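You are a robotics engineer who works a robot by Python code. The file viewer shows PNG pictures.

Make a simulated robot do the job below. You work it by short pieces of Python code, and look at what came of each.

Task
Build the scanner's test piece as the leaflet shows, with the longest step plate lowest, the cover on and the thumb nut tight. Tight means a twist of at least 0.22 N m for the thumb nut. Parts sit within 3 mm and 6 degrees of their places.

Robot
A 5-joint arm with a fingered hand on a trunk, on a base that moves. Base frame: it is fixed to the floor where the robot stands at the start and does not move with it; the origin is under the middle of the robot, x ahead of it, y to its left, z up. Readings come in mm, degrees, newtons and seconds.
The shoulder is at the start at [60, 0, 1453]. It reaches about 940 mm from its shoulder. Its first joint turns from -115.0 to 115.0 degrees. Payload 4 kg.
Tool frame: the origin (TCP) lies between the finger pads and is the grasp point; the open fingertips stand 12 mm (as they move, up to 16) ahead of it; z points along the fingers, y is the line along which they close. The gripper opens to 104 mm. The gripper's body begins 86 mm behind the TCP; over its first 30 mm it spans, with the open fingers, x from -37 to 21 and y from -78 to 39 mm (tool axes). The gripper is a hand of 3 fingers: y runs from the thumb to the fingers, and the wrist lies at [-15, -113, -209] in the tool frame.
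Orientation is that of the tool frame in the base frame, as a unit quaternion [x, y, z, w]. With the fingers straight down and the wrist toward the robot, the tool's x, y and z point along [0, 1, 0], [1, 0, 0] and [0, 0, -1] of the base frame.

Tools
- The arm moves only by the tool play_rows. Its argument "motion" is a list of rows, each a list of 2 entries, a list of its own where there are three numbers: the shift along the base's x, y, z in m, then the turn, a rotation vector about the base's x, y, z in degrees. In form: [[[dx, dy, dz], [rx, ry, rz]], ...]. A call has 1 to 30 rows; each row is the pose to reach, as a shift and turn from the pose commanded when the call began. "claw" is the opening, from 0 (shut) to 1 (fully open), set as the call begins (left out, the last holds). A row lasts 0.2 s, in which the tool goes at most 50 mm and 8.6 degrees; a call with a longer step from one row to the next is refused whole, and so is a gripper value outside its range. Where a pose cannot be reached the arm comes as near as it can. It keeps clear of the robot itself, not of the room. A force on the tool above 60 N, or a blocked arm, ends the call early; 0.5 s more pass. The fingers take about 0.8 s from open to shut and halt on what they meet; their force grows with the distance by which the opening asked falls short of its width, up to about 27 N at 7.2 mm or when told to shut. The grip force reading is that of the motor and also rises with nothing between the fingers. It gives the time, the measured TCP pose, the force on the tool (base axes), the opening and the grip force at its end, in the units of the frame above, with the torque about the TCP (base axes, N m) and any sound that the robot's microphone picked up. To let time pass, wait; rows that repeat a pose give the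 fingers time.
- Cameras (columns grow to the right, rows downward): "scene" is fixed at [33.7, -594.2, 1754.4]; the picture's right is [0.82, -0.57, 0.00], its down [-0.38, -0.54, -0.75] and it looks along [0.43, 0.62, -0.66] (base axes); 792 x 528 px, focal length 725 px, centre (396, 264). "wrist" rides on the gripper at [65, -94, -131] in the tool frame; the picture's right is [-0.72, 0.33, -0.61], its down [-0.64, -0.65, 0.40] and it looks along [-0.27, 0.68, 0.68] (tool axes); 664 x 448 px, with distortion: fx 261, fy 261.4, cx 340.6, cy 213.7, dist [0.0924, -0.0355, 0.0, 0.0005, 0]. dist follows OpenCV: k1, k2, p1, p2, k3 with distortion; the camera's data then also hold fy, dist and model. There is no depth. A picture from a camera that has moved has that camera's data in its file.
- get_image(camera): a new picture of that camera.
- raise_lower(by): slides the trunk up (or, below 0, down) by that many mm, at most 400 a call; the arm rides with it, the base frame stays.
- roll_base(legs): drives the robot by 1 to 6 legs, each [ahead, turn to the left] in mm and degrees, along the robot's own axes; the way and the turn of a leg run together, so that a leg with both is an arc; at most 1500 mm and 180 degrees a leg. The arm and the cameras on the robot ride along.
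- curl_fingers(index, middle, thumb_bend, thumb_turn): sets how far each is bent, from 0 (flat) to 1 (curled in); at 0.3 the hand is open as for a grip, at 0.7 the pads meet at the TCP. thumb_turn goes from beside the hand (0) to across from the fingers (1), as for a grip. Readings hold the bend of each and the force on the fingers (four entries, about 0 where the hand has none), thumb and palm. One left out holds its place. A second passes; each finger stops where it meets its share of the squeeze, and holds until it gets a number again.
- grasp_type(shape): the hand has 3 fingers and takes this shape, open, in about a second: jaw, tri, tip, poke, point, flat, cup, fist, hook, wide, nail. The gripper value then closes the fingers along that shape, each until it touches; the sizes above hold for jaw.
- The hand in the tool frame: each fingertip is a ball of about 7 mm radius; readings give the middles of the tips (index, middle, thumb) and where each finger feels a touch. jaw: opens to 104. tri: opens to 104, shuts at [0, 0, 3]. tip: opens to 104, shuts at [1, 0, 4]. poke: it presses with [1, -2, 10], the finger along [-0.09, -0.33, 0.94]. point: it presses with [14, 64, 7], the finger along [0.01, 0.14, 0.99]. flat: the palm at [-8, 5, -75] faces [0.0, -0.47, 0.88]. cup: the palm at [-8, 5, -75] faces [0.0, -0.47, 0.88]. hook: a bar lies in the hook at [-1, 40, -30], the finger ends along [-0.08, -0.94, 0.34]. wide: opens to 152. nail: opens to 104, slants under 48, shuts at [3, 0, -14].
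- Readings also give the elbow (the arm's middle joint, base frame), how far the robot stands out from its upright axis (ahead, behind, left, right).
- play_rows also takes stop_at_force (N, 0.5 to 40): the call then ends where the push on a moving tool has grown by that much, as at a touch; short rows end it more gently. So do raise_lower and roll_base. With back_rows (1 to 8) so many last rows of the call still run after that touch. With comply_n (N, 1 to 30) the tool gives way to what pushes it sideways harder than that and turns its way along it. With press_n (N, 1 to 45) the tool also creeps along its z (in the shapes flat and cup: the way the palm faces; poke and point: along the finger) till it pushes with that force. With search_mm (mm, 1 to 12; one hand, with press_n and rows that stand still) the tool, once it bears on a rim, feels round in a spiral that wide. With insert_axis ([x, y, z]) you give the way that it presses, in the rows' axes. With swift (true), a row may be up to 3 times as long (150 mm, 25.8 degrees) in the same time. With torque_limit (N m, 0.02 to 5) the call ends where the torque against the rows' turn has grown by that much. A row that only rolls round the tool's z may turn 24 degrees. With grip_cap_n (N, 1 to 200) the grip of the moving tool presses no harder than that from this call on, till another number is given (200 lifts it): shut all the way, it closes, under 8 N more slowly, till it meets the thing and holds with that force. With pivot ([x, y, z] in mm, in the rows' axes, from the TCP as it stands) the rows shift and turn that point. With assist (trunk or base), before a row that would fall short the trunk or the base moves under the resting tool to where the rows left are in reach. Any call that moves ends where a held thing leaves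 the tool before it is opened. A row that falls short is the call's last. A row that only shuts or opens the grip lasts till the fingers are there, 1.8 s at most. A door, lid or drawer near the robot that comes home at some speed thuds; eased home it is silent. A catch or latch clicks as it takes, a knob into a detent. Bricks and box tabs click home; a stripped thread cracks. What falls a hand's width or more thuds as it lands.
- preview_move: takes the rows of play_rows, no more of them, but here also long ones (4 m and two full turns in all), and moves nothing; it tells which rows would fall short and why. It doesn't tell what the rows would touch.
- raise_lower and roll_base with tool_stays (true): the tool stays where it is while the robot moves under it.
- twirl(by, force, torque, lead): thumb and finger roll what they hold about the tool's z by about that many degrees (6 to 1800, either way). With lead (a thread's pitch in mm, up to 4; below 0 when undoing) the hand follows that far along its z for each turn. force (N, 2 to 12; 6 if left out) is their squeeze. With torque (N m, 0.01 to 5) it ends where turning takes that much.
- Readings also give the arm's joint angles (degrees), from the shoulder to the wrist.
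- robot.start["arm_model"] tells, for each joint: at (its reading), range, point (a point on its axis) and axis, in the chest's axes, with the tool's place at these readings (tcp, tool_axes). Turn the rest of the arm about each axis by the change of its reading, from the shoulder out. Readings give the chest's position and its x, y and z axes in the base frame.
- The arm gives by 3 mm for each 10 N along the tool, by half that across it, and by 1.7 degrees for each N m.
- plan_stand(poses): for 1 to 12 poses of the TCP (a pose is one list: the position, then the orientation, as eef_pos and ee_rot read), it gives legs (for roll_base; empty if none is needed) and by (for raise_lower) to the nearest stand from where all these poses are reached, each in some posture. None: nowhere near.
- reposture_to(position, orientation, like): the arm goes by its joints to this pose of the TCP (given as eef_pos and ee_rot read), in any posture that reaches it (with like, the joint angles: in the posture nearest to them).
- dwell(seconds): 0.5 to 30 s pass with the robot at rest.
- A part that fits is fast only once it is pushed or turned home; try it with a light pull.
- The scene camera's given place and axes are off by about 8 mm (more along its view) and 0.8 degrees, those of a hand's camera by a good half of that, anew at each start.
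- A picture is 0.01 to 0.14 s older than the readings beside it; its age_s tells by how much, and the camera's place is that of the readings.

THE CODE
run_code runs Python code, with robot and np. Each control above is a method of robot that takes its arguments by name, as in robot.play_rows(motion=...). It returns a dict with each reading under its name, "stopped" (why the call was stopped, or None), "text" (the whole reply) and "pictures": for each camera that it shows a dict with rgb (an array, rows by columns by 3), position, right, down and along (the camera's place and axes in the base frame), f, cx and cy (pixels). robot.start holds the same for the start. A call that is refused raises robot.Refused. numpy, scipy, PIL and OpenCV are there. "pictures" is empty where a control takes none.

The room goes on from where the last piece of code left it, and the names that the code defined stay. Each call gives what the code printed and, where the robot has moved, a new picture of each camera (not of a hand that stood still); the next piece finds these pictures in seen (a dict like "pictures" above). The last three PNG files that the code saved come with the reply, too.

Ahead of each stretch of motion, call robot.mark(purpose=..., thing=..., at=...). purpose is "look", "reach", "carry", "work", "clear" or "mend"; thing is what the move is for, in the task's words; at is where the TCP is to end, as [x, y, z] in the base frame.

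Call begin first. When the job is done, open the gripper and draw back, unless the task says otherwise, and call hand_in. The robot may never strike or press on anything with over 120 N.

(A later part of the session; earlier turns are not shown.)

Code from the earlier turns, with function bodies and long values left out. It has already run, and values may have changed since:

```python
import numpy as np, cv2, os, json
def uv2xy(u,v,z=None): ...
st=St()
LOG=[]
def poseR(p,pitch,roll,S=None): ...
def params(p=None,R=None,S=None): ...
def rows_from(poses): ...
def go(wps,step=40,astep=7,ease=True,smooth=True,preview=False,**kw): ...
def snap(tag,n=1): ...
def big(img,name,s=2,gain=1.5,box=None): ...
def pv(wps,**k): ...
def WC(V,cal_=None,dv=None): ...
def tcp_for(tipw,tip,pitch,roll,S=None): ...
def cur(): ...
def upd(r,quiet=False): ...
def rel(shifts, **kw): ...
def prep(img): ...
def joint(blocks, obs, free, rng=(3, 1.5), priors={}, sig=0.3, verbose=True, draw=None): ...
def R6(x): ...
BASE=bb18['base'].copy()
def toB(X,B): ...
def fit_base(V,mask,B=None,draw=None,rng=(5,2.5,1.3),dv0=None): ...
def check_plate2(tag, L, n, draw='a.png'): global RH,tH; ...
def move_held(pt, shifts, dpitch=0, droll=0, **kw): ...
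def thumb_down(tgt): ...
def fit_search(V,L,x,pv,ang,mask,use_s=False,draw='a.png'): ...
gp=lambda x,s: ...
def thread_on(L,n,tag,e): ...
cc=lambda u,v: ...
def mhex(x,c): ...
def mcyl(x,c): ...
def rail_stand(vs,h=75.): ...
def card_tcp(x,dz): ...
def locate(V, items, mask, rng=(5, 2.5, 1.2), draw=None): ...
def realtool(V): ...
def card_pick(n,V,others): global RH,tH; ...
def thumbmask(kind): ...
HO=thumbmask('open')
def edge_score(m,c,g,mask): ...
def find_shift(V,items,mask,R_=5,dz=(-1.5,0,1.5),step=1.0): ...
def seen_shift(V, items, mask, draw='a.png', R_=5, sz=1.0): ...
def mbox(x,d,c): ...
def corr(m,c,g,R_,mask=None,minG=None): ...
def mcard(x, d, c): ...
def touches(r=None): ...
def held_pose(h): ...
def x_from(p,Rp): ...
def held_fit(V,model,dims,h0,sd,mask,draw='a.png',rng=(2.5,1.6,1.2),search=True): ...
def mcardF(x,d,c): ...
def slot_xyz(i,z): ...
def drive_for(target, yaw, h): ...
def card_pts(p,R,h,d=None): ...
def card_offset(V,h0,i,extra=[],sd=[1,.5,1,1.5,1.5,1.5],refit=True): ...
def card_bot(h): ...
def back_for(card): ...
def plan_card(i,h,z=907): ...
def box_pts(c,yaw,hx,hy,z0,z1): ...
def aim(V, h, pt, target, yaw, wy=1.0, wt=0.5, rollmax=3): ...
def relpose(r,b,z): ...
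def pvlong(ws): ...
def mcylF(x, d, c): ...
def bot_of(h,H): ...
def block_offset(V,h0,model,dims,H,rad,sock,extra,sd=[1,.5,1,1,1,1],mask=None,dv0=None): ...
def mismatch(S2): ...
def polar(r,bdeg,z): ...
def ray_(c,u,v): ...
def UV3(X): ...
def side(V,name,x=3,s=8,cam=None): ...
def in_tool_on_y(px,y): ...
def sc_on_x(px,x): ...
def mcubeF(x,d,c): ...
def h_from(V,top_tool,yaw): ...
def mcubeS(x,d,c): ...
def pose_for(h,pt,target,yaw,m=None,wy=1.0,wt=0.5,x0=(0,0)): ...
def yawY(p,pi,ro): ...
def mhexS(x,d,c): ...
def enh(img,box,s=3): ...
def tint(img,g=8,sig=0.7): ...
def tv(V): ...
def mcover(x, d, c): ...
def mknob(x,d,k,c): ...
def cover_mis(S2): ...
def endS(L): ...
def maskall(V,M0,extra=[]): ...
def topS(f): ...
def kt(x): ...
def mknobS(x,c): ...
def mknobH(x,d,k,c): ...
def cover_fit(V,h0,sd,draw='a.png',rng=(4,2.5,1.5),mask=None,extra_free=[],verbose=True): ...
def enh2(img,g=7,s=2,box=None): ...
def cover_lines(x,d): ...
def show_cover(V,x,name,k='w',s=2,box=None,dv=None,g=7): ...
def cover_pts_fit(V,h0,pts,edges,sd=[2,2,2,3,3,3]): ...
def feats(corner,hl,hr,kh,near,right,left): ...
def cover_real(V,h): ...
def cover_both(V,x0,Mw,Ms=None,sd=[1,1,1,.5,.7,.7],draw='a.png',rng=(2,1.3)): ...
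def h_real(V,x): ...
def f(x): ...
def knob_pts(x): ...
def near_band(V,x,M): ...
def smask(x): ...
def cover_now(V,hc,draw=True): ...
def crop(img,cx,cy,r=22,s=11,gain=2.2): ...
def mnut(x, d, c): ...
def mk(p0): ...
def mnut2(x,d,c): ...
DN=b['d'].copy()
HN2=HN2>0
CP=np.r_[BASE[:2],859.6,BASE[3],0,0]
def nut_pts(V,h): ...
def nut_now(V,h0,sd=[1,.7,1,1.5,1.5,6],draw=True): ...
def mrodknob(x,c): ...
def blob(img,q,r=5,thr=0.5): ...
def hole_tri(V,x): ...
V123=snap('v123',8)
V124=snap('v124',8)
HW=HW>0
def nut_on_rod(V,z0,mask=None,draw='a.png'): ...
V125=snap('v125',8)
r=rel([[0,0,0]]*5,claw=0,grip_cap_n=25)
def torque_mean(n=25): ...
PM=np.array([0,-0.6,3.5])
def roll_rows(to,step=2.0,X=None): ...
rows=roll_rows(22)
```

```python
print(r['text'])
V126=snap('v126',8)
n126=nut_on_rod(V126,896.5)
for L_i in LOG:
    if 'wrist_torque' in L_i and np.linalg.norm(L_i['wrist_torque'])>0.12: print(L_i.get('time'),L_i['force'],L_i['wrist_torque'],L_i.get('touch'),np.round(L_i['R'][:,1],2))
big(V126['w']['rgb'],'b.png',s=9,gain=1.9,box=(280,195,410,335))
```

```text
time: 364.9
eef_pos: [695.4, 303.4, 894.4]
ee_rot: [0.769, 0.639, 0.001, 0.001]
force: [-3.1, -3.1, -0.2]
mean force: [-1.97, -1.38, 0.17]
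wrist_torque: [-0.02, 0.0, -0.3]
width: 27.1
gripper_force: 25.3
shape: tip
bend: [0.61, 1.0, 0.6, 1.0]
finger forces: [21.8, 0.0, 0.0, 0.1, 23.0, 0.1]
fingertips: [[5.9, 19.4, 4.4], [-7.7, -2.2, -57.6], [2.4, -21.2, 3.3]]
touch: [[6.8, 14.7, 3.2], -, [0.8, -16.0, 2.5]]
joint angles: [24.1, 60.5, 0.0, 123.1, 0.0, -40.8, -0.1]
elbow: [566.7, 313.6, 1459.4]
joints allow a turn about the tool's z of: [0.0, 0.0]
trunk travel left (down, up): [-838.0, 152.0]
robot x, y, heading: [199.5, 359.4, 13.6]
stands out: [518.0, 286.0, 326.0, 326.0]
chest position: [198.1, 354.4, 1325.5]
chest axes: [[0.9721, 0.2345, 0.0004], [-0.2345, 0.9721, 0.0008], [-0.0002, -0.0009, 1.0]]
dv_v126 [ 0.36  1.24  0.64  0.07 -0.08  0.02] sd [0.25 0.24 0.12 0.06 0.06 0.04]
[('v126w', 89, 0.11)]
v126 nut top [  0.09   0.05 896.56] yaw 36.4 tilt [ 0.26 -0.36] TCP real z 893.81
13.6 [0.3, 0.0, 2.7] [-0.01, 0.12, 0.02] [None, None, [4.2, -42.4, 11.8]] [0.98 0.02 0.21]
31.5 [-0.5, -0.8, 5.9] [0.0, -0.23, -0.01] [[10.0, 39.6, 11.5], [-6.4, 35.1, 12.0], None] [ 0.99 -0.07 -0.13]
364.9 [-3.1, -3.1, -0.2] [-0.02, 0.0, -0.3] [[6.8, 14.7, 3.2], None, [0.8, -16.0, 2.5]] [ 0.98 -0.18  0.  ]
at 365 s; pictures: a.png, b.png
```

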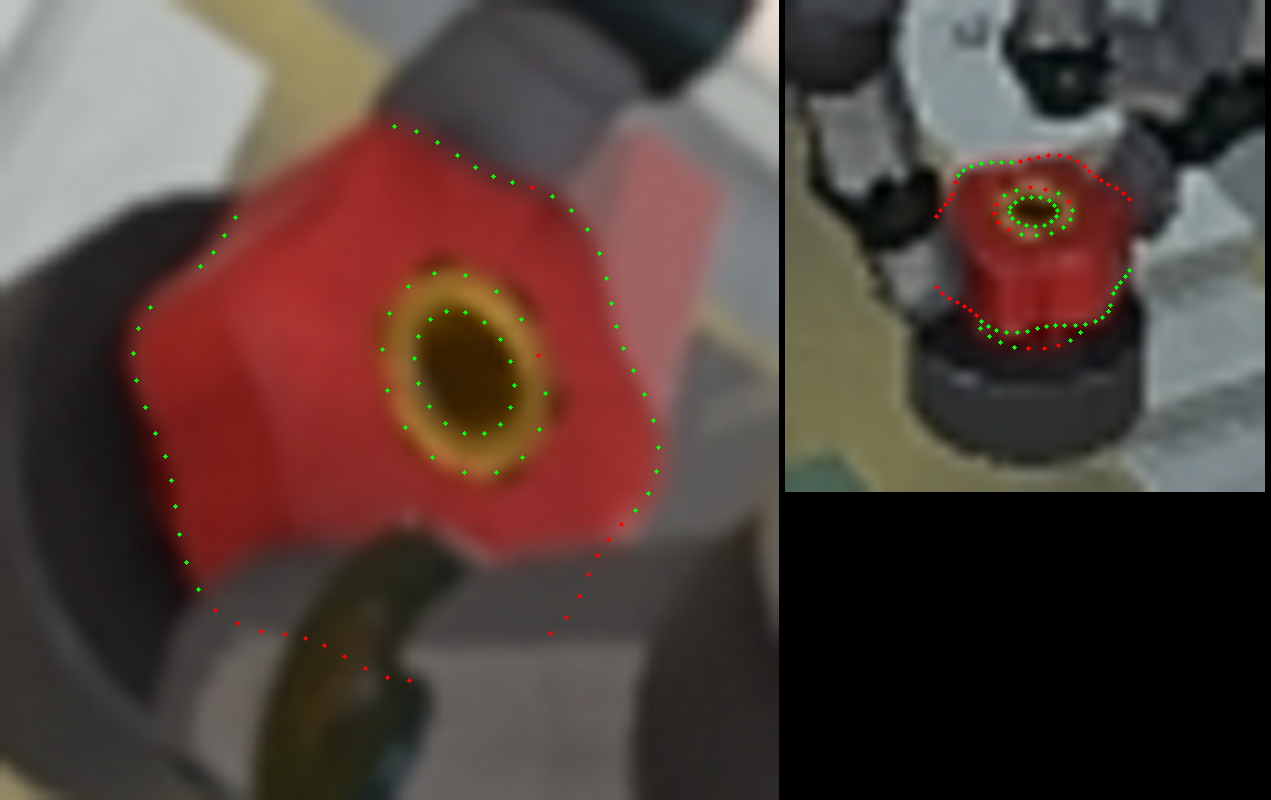

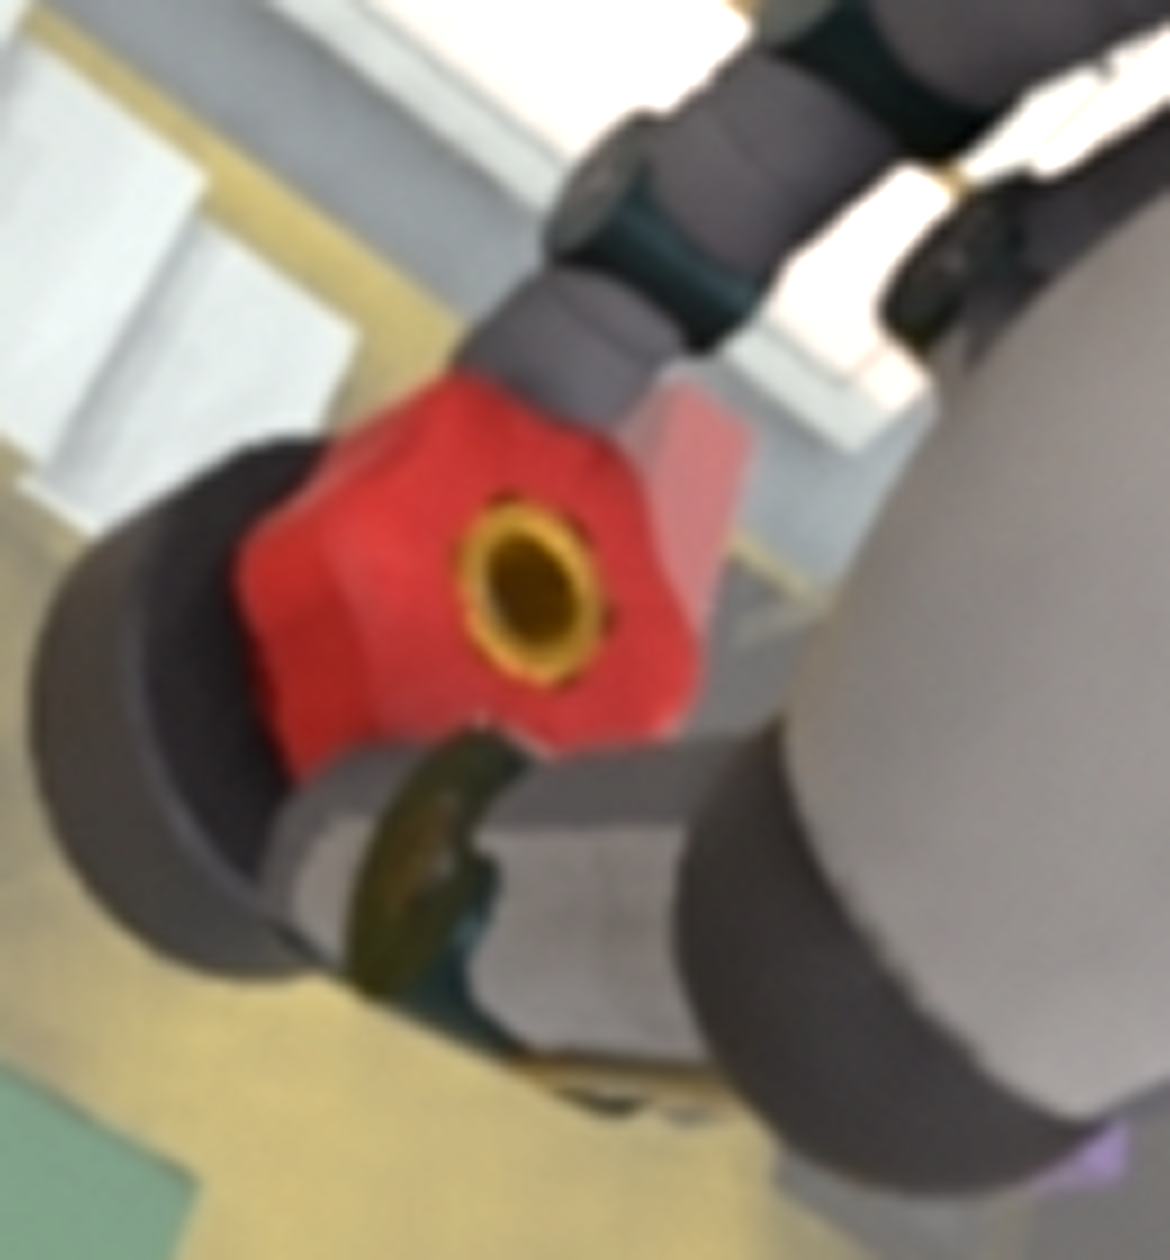

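```python
r=upd(robot.dwell(seconds=0.6)); print(r['text'])
V127=snap('v127',8)
n127=nut_on_rod(V127,896.5,draw=None)
pr,Rr=realtool(V127); print('nut top in tool',Rr.T@(n127[:3]-pr))
for V in(V125,V126):
    pr,Rr=realtool(V); print(V['tag'],'nut top in tool',Rr.T@(n127[:3]-pr))
```

```text
t 365.5 pos [695.07 302.54 894.58] uv [656.35 379.28] pitch/roll/az [  0.16   0.03 -10.46] yawY -10.5 F [-3.0, -2.7, -0.5] T [-0.06, 0.03, -0.25] w 26.8 g 25.3 stop None
   ['mean force: [-2.67, -3.22, -0.04]', 'touch: [[6.7, 15.1, 4.3], -, [0.9, -15.8, 2.8]]']
time: 365.5
eef_pos: [695.3, 303.6, 894.4]
ee_rot: [0.769, 0.639, 0.001, 0.001]
force: [-3.0, -2.7, -0.5]
mean force: [-2.67, -3.22, -0.04]
wrist_torque: [-0.06, 0.03, -0.25]
width: 26.8
gripper_force: 25.3
shape: tip
bend: [0.61, 1.0, 0.6, 1.0]
finger forces: [22.3, 0.0, 0.0, 0.1, 23.9, 0.0]
fingertips: [[5.9, 19.4, 4.4], [-7.7, -2.2, -57.6], [2.4, -21.2, 3.3]]
touch: [[6.7, 15.1, 4.3], -, [0.9, -15.8, 2.8]]
joint angles: [24.2, 60.5, 0.0, 123.1, 0.0, -40.8, -0.1]
elbow: [567.5, 309.9, 1460.4]
trunk travel left (down, up): [-838.0, 152.0]
robot x, y, heading: [199.6, 359.4, 13.6]
stands out: [518.0, 286.0, 326.0, 326.0]
chest position: [198.4, 354.3, 1325.9]
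chest axes: [[0.972, 0.235, 0.0002], [-0.235, 0.972, 0.0002], [-0.0002, -0.0003, 1.0]]
dv_v127 [ 0.37  1.2   0.67  0.06 -0.09  0.05] sd [0.25 0.24 0.12 0.06 0.06 0.04]
[('v127w', 90, 0.13)]
v127 nut top [  0.02   0.   896.56] yaw 36.6 tilt [ 0.29 -0.61] TCP real z 893.86
nut top in tool [ 3.12 -2.79 -2.71]
v125 nut top in tool [ 0.34 -2.93 -2.64]
v126 nut top in tool [ 3.26 -2.95 -2.75]
at 366 s; pictures: scene, wrist
```

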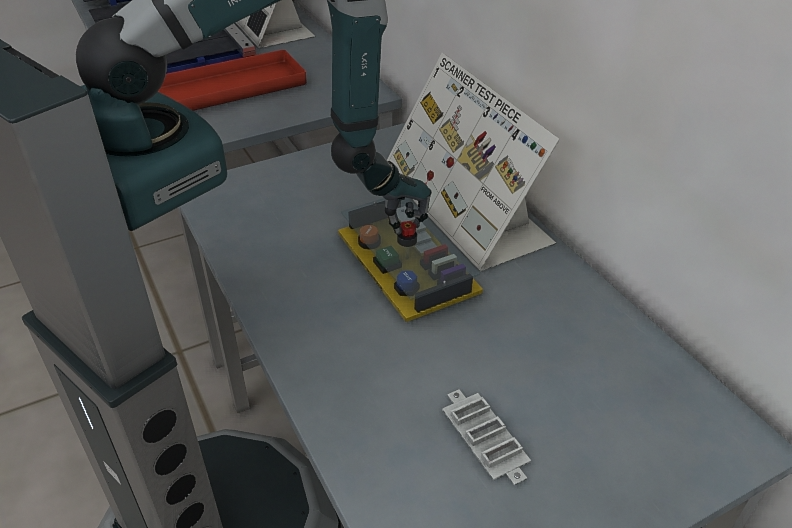

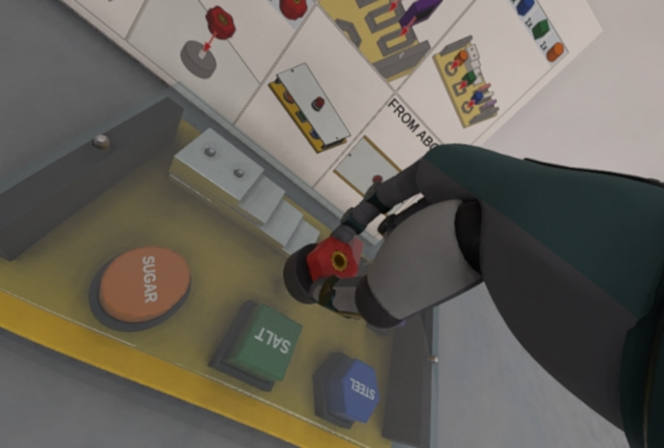

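```python
r=upd(robot.play_rows(motion=roll_rows(12,1.5),torque_limit=0.42))
print(r['fingertips'],r['finger forces'])
V128=snap('v128',8)
n128=nut_on_rod(V128,896.5)
```

```text
t 367.4 pos [695.13 305.66 893.66] uv [656.06 382.39] pitch/roll/az [  0.22  11.85 -10.97] yawY -20.4 F [-3.1, -3.2, -0.3] T [-0.01, 0.03, 0.15] w 24.4 g 24.6 stop None
   ['touch: [[3.0, 15.5, 3.4], -, [-1.8, -14.1, 3.2]]']
[[3.4, 19.2, 4.4], [-7.7, -2.2, -57.6], [-2.4, -19.6, 3.6]] [20.4, 0.0, 0.1, 0.1, 21.7, 0.0]
dv_v128 [ 1.23  1.75  0.85  0.09 -0.08 -0.17] sd [0.26 0.26 0.12 0.06 0.05 0.04]
[('v128w', 86, 0.1)]
v128 nut top [ -0.13   0.04 896.78] yaw 36.0 tilt [ 0.74 -0.16] TCP real z 893.52
at 367 s; pictures: scene, wrist, a.png
```

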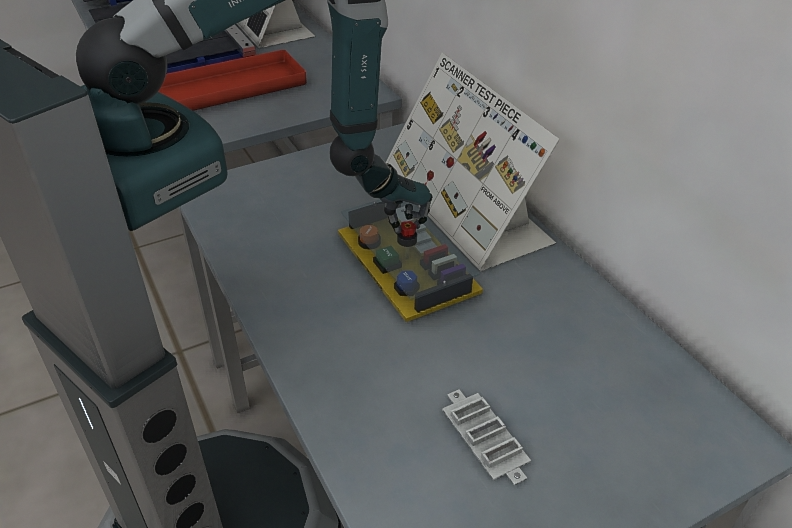

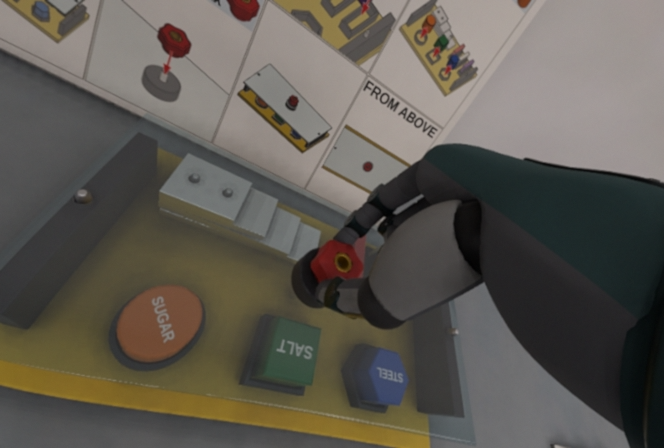

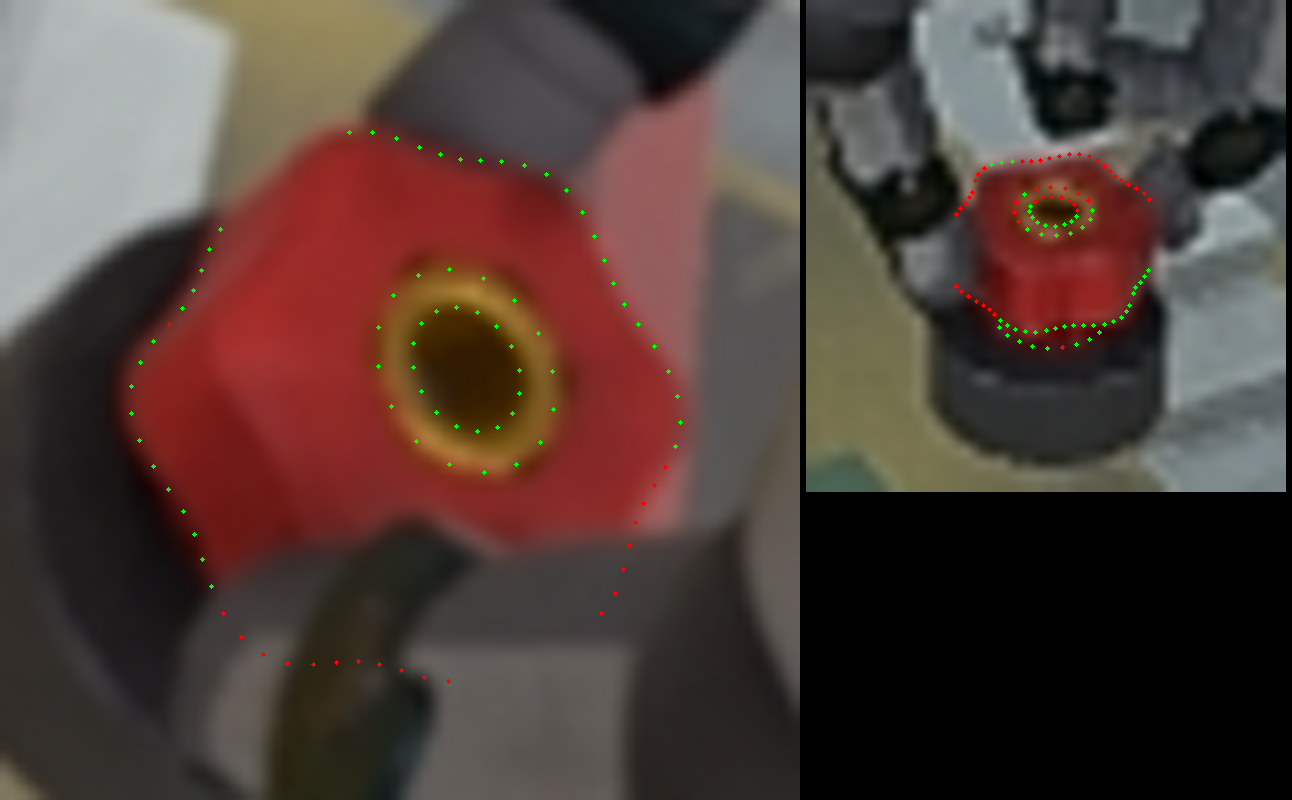

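```python
r=upd(robot.play_rows(motion=roll_rows(24,1.0),torque_limit=0.17))
print(r['fingertips'],r['finger forces'])
V129=snap('v129',8)
n129=nut_on_rod(V129,896.5)
```

```text
t 371.9 pos [694.63 306.79 893.09] uv [655.43 383.45] pitch/roll/az [  0.66  21.72 -11.47] yawY -28.7 F [-1.9, -6.1, -0.1] T [-0.05, -0.07, 0.28] w 24.4 g 25.0 stop stopped in row 12: the torque grew by the amount asked; the commanded pose is now the measured one
   ['touch: [[3.1, 15.0, 4.8], -, [3.2, -14.9, 2.8]]', 'stopped in row 12: the torque grew by the amount asked; the commanded pose is now the measured one']
[[3.4, 19.2, 4.4], [-7.7, -2.2, -57.6], [2.2, -19.6, 3.0]] [23.1, 0.0, 0.1, 0.0, 22.6, 0.0]
dv_v129 [ 1.67  0.34  0.72  0.08 -0.08 -0.06] sd [0.24 0.26 0.12 0.06 0.05 0.04]
[('v129w', 88, 0.11)]
v129 nut top [ -0.15   0.22 897.01] yaw 35.2 tilt [ 0.91 -0.13] TCP real z 892.96
at 372 s; pictures: scene, wrist, a.png
```

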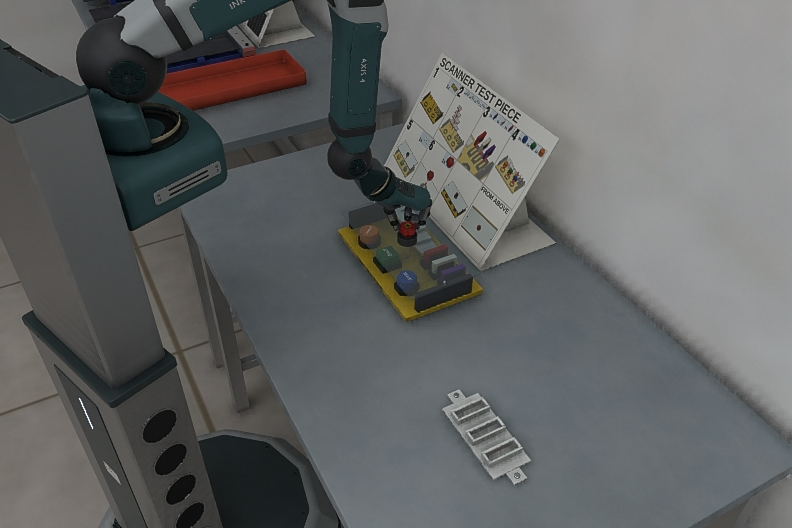

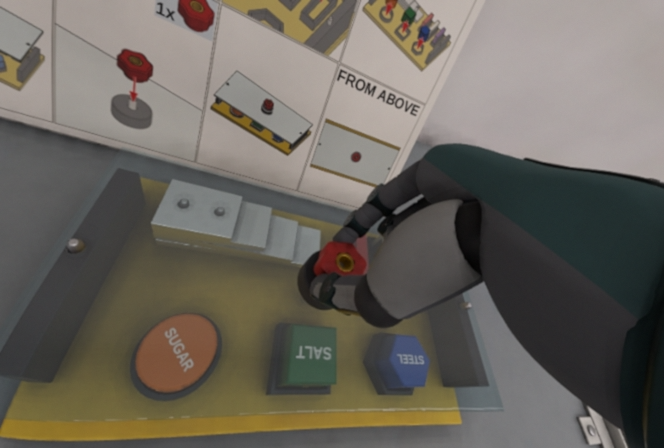

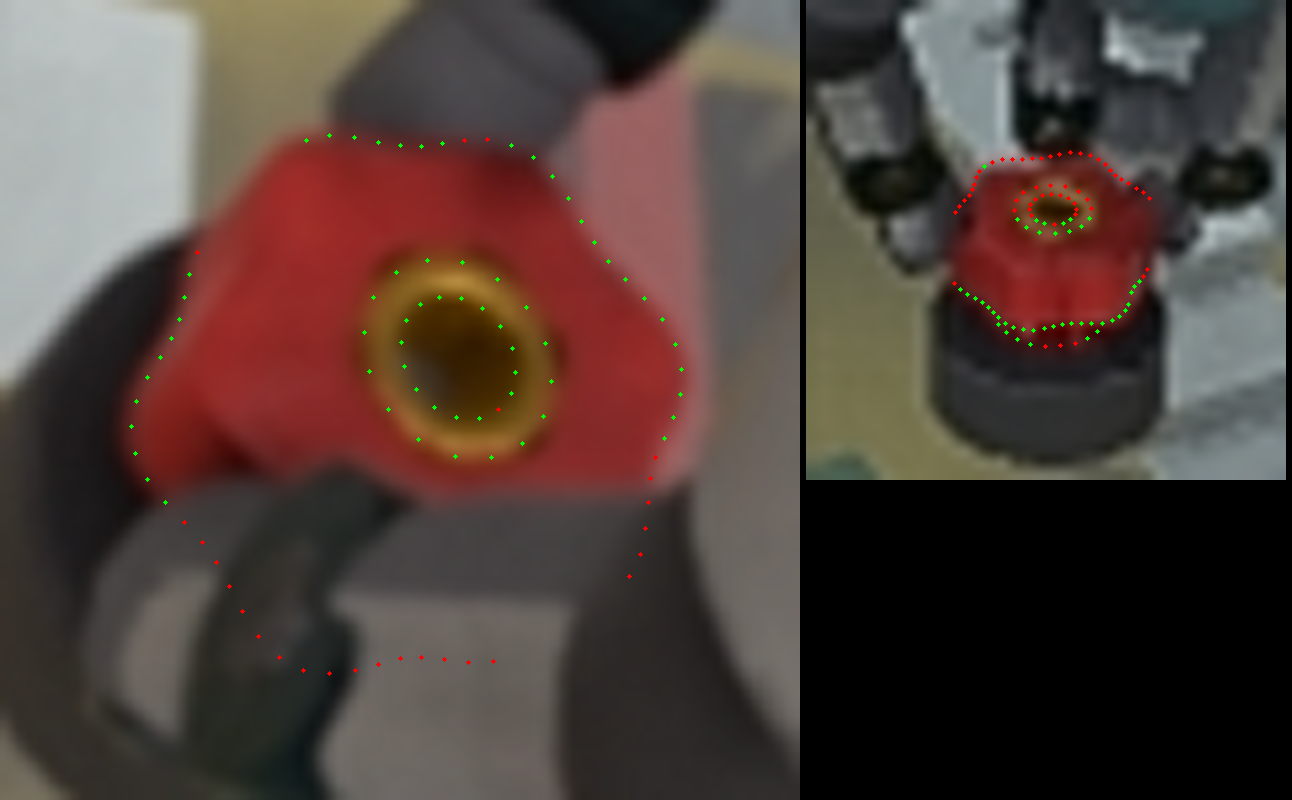

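```python
rows=roll_rows(35,1.0); print(robot.preview_move(motion=rows)['text'][:200])
r=upd(robot.play_rows(motion=rows,torque_limit=0.14))
print(r['fingertips'],r['finger forces']); print([l for l in r['text'].split('\n') if 'sound' in l or 'hear' in l])
V130=snap('v130',8)
n130=nut_on_rod(V130,896.5)
```

```text
every row is in reach
fingertips at the last pose, as now bent (base frame): [[713.0, 298.0, 889.0], [679.0, 284.0, 945.0], [683.0, 321.0, 893.0]]
t 376.7 pos [694.72 308.72 893.52] uv [655.3  385.38] pitch/roll/az [  0.95  34.81 -11.92] yawY -39.2 F [-1.2, -2.6, 0.8] T [-0.15, -0.12, 0.41] w 24.6 g 24.8 stop None
   ['touch: [[2.9, 16.2, 4.0], -, [2.0, -14.7, 3.1]]']
[[3.8, 18.8, 3.5], [-7.7, -2.2, -57.6], [1.2, -19.2, 3.8]] [25.2, 0.0, 0.0, 0.1, 24.9, 0.1]
[]
dv_v130 [ 2.48 -0.33  1.82  0.03 -0.07 -0.1 ] sd [0.28 0.28 0.13 0.07 0.06 0.04]
[('v130w', 82, 0.12)]
v130 nut top [  0.01   0.05 896.9 ] yaw 32.1 tilt [ 0.25 -0.52] TCP real z 892.97
at 377 s; pictures: scene, wrist, a.png
```

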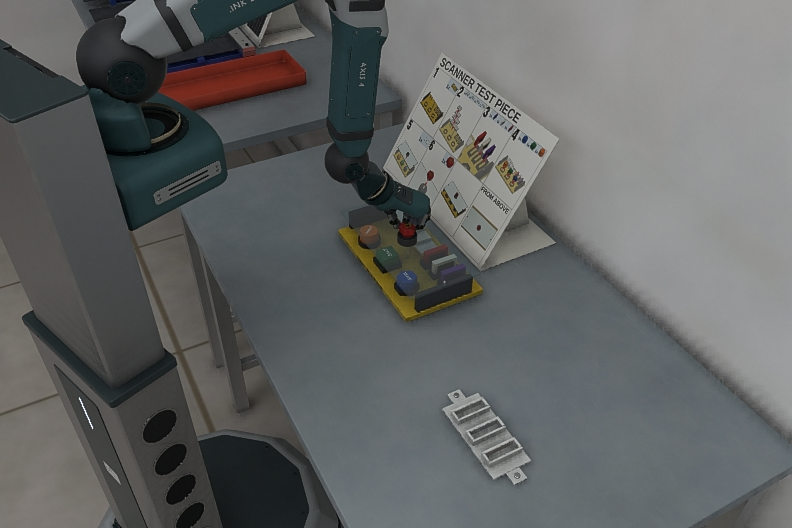

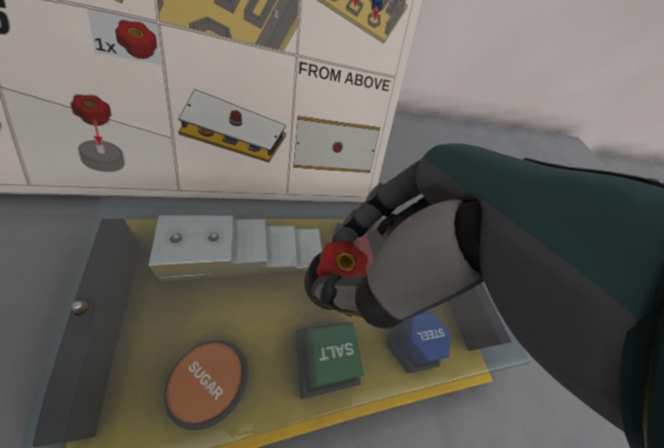

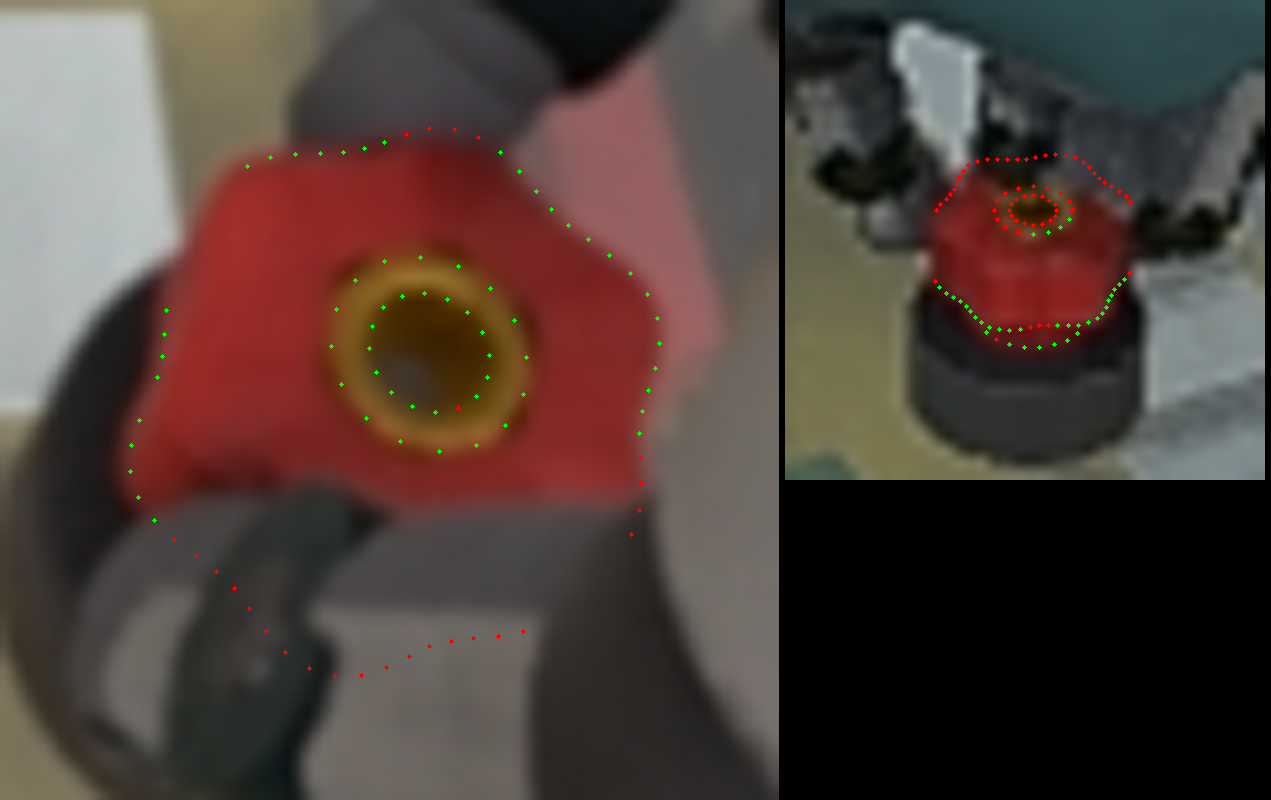

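```python
p0,R0=cur(); print(p0, params()); print(R0.round(3))
print(st.r['text'])
pi,ro,_=params()
pA=p0+np.array([0,0,40.]); pB=uv2xy(520,385,945)
print(pB)
print(pv([(pA,pi,ro),(uv2xy(610,382,945),5,20),(pB,10,0)]))
V=snap('before_release',2)
big(V['w']['rgb'],'w.png',2,1.3); big(V['s']['rgb'],'s.png',2,1.2)
```

```text
[694.72 308.72 893.52] (np.float64(0.9482034637735097), np.float64(34.809188492676036), np.float64(-11.91970884651874))
[[ 0.61  0.77  0.17]
 [ 0.71 -0.63  0.31]
 [ 0.35 -0.07 -0.93]]
time: 376.7
eef_pos: [696.0, 308.4, 893.6]
ee_rot: [0.891, 0.416, 0.146, -0.108]
force: [-1.2, -2.6, 0.8]
wrist_torque: [-0.15, -0.12, 0.41]
width: 24.6
gripper_force: 24.8
shape: tip
bend: [0.61, 1.0, 0.61, 1.0]
finger forces: [25.2, 0.0, 0.0, 0.1, 24.9, 0.1]
fingertips: [[3.8, 18.8, 3.5], [-7.7, -2.2, -57.6], [1.2, -19.2, 3.8]]
touch: [[2.9, 16.2, 4.0], -, [2.0, -14.7, 3.1]]
joint angles: [25.7, 62.5, 0.0, 124.5, 0.0, -44.9, 34.5]
elbow: [570.7, 304.7, 1446.9]
joints allow a turn about the tool's z of: [0.0, 0.0]
trunk travel left (down, up): [-838.0, 152.0]
robot x, y, heading: [199.6, 359.4, 13.6]
stands out: [504.0, 286.0, 326.0, 326.0]
chest position: [198.9, 354.4, 1325.8]
chest axes: [[0.972, 0.235, -0.0002], [-0.235, 0.972, 0.0003], [0.0002, -0.0003, 1.0]]
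[560.24 323.66 945.  ]
would fall short: row 7, 8 (row 7: joint 3 at its end (1 is at the shoulder); short by 14.0 mm and 3.0 degrees; the last pose is in reach with the trunk moved by 50.0 mm; with assist the robot looks for a place from which the rows
at 377 s; pictures: scene, wrist, w.png, s.png
```

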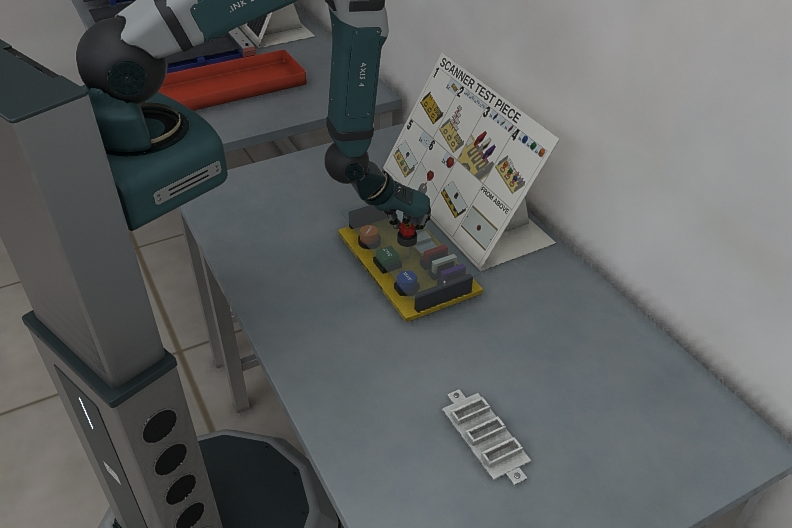

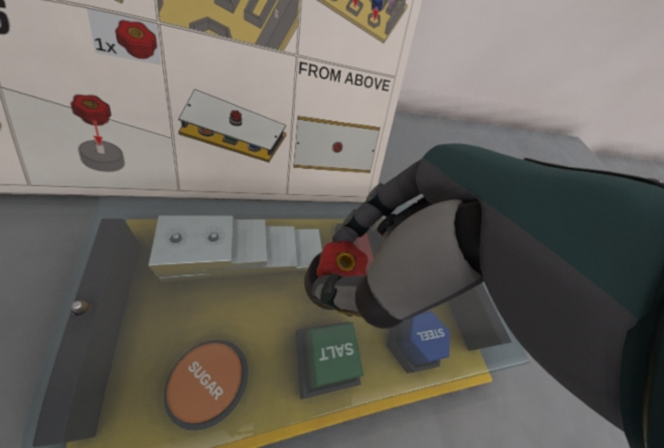

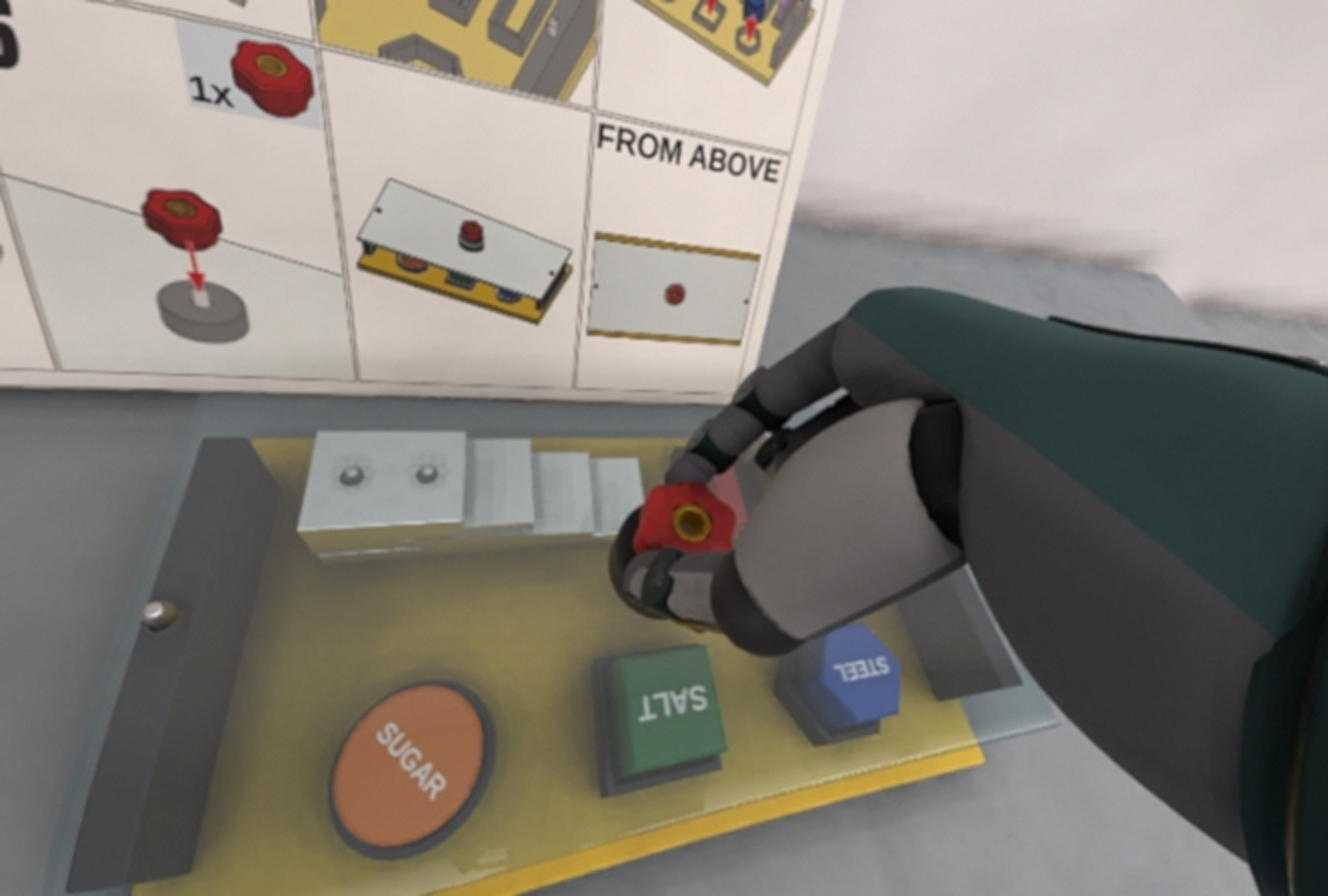

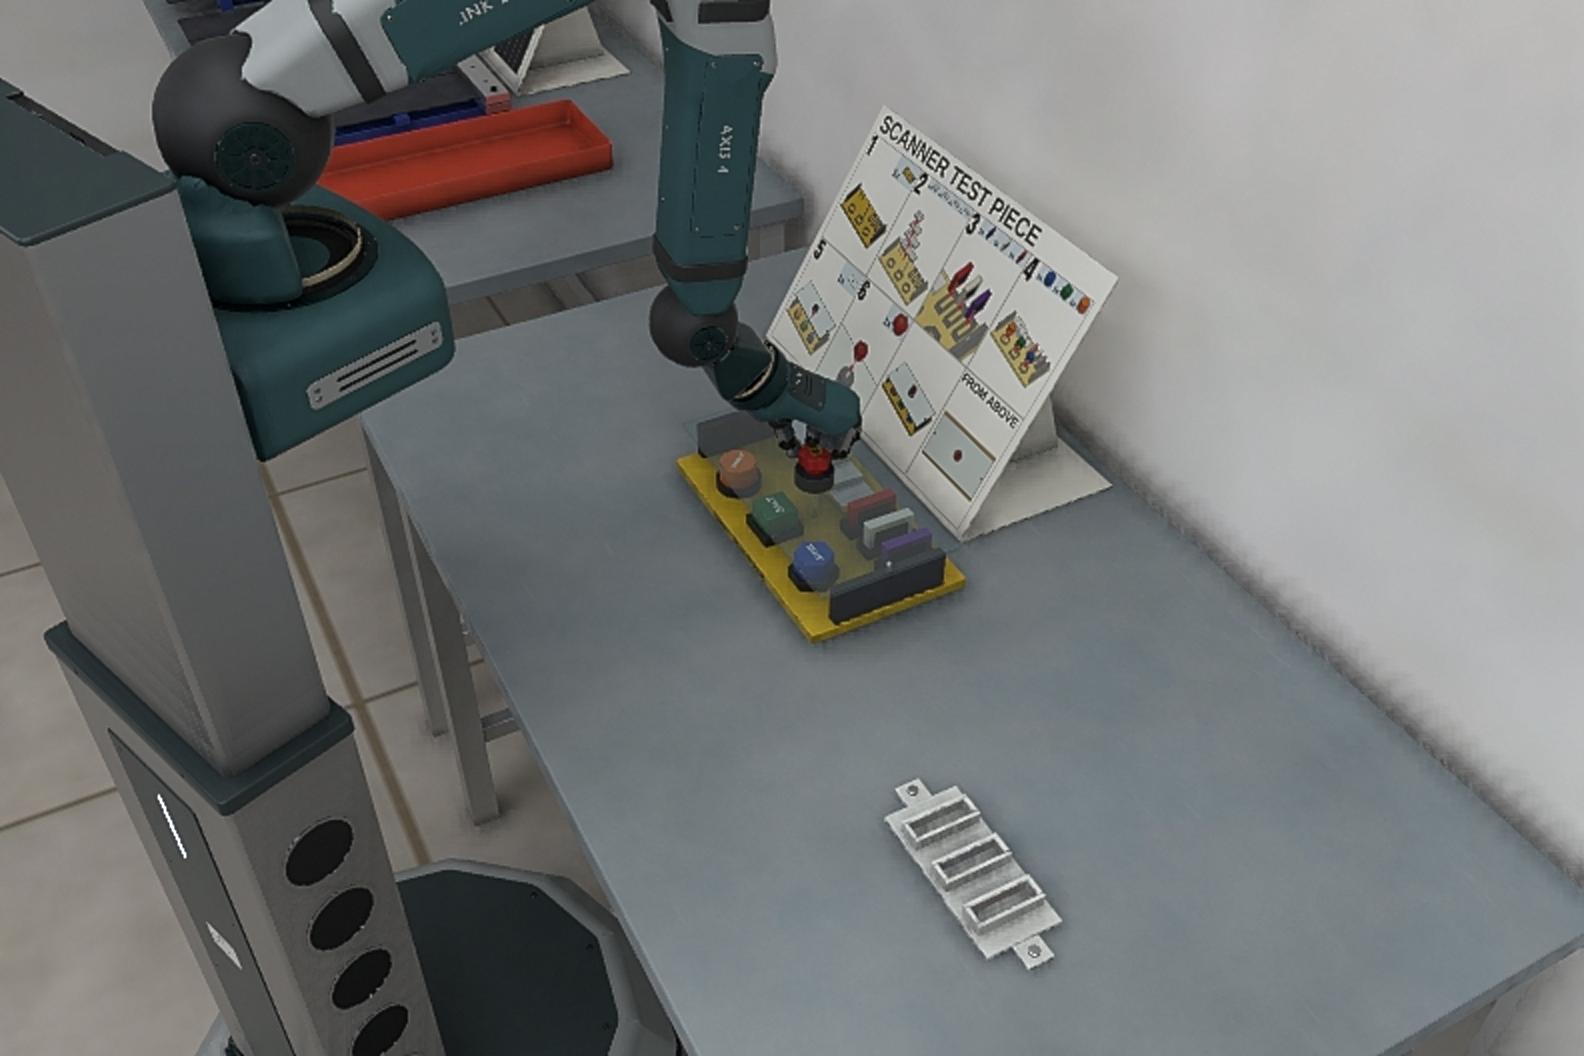

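```python
for (u,z,pt) in [(520,945,0),(520,945,-10),(520,930,0),(540,940,0),(550,940,5),(520,920,5),(520,900,10),(540,935,5),(560,945,0),(530,935,-5)]:
    print(u,z,pt,pv([(pA,pi,ro),(uv2xy(610,382,937),(pi+pt)/2,20),(uv2xy(u,385,z),pt,0)])[:140])
```

```text
520 945 0 would fall short: row 8 (row 8: joint 3 at its end (1 is at the shoulder); short by 15.0 mm and 3.0 degrees; the last pose is in reach with 
520 945 -10 every row is in reach
520 930 0 every row is in reach
540 940 0 every row is in reach
550 940 5 every row is in reach
520 920 5 every row is in reach
520 900 10 every row is in reach
540 935 5 every row is in reach
560 945 0 every row is in reach
530 935 -5 every row is in reach
at 377 s; pictures: scene, wrist
```

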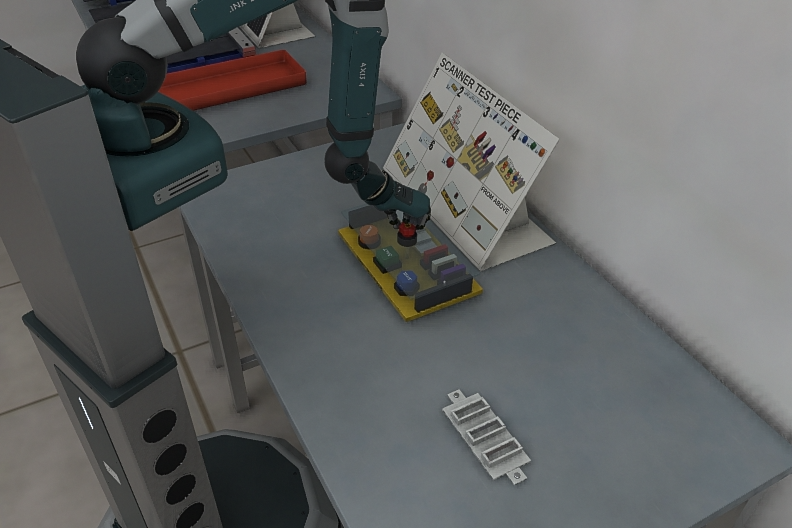

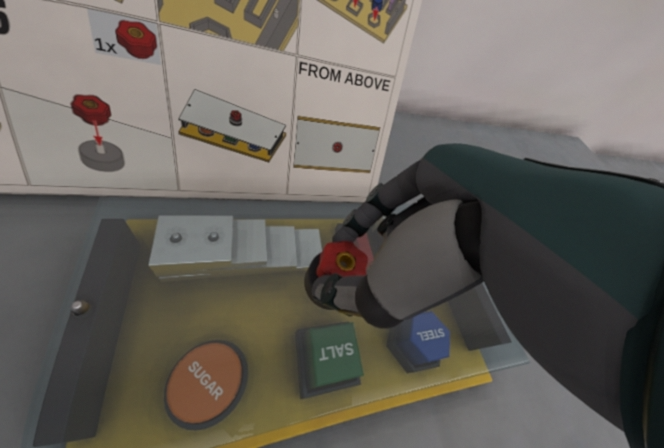

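```python
pB=uv2xy(525,385,928)
robot.mark(purpose='clear',thing='thumb nut',at=[float(x) for x in pB])
r=rel([[0,0,0],[0,0,0],[0,0,0],[0,0,5],[0,0,18],[0,0,36]],claw=0.55)
print(r['stopped'], r['force'], r['wrist_torque'], r['width'])
if r['stopped'] is None and r['width']>45 and np.linalg.norm(r['force'])<4:
    pi,ro,_=params()
    wps=[(uv2xy(610,382,938),1.5,20),(pB,2,0)]
    t=pv(wps); print(t)
    if 'every row' in t:
        r=go(wps,claw=1.0)
V=snap('final',3)
big(V['w']['rgb'],'w.png',2,1.3); big(V['s']['rgb'],'s.png',6,1.3,box=(320,180,510,335))
```

```text
t 378.7 pos [694.4  306.41 929.18] uv [655.25 383.05] pitch/roll/az [  0.4  35.3 -12.3] yawY -40.0 F [-0.1, 0.2, 0.0] T [0.02, 0.02, 0.0] w 57.8 g 0.0 stop None
None [-0.1, 0.2, 0.0] [0.02, 0.02, 0.0] 57.8
every row is in reach
t 380.6 pos [566.94 323.64 928.55] uv [526.66 385.74] pitch/roll/az [  2.02  -0.06 -10.98] yawY -11.0 F [0.8, 0.7, 0.1] T [0.01, 0.0, 0.04] w 98.7 g 0.1 stop None
at 381 s; pictures: scene, wrist, w.png, s.png
```

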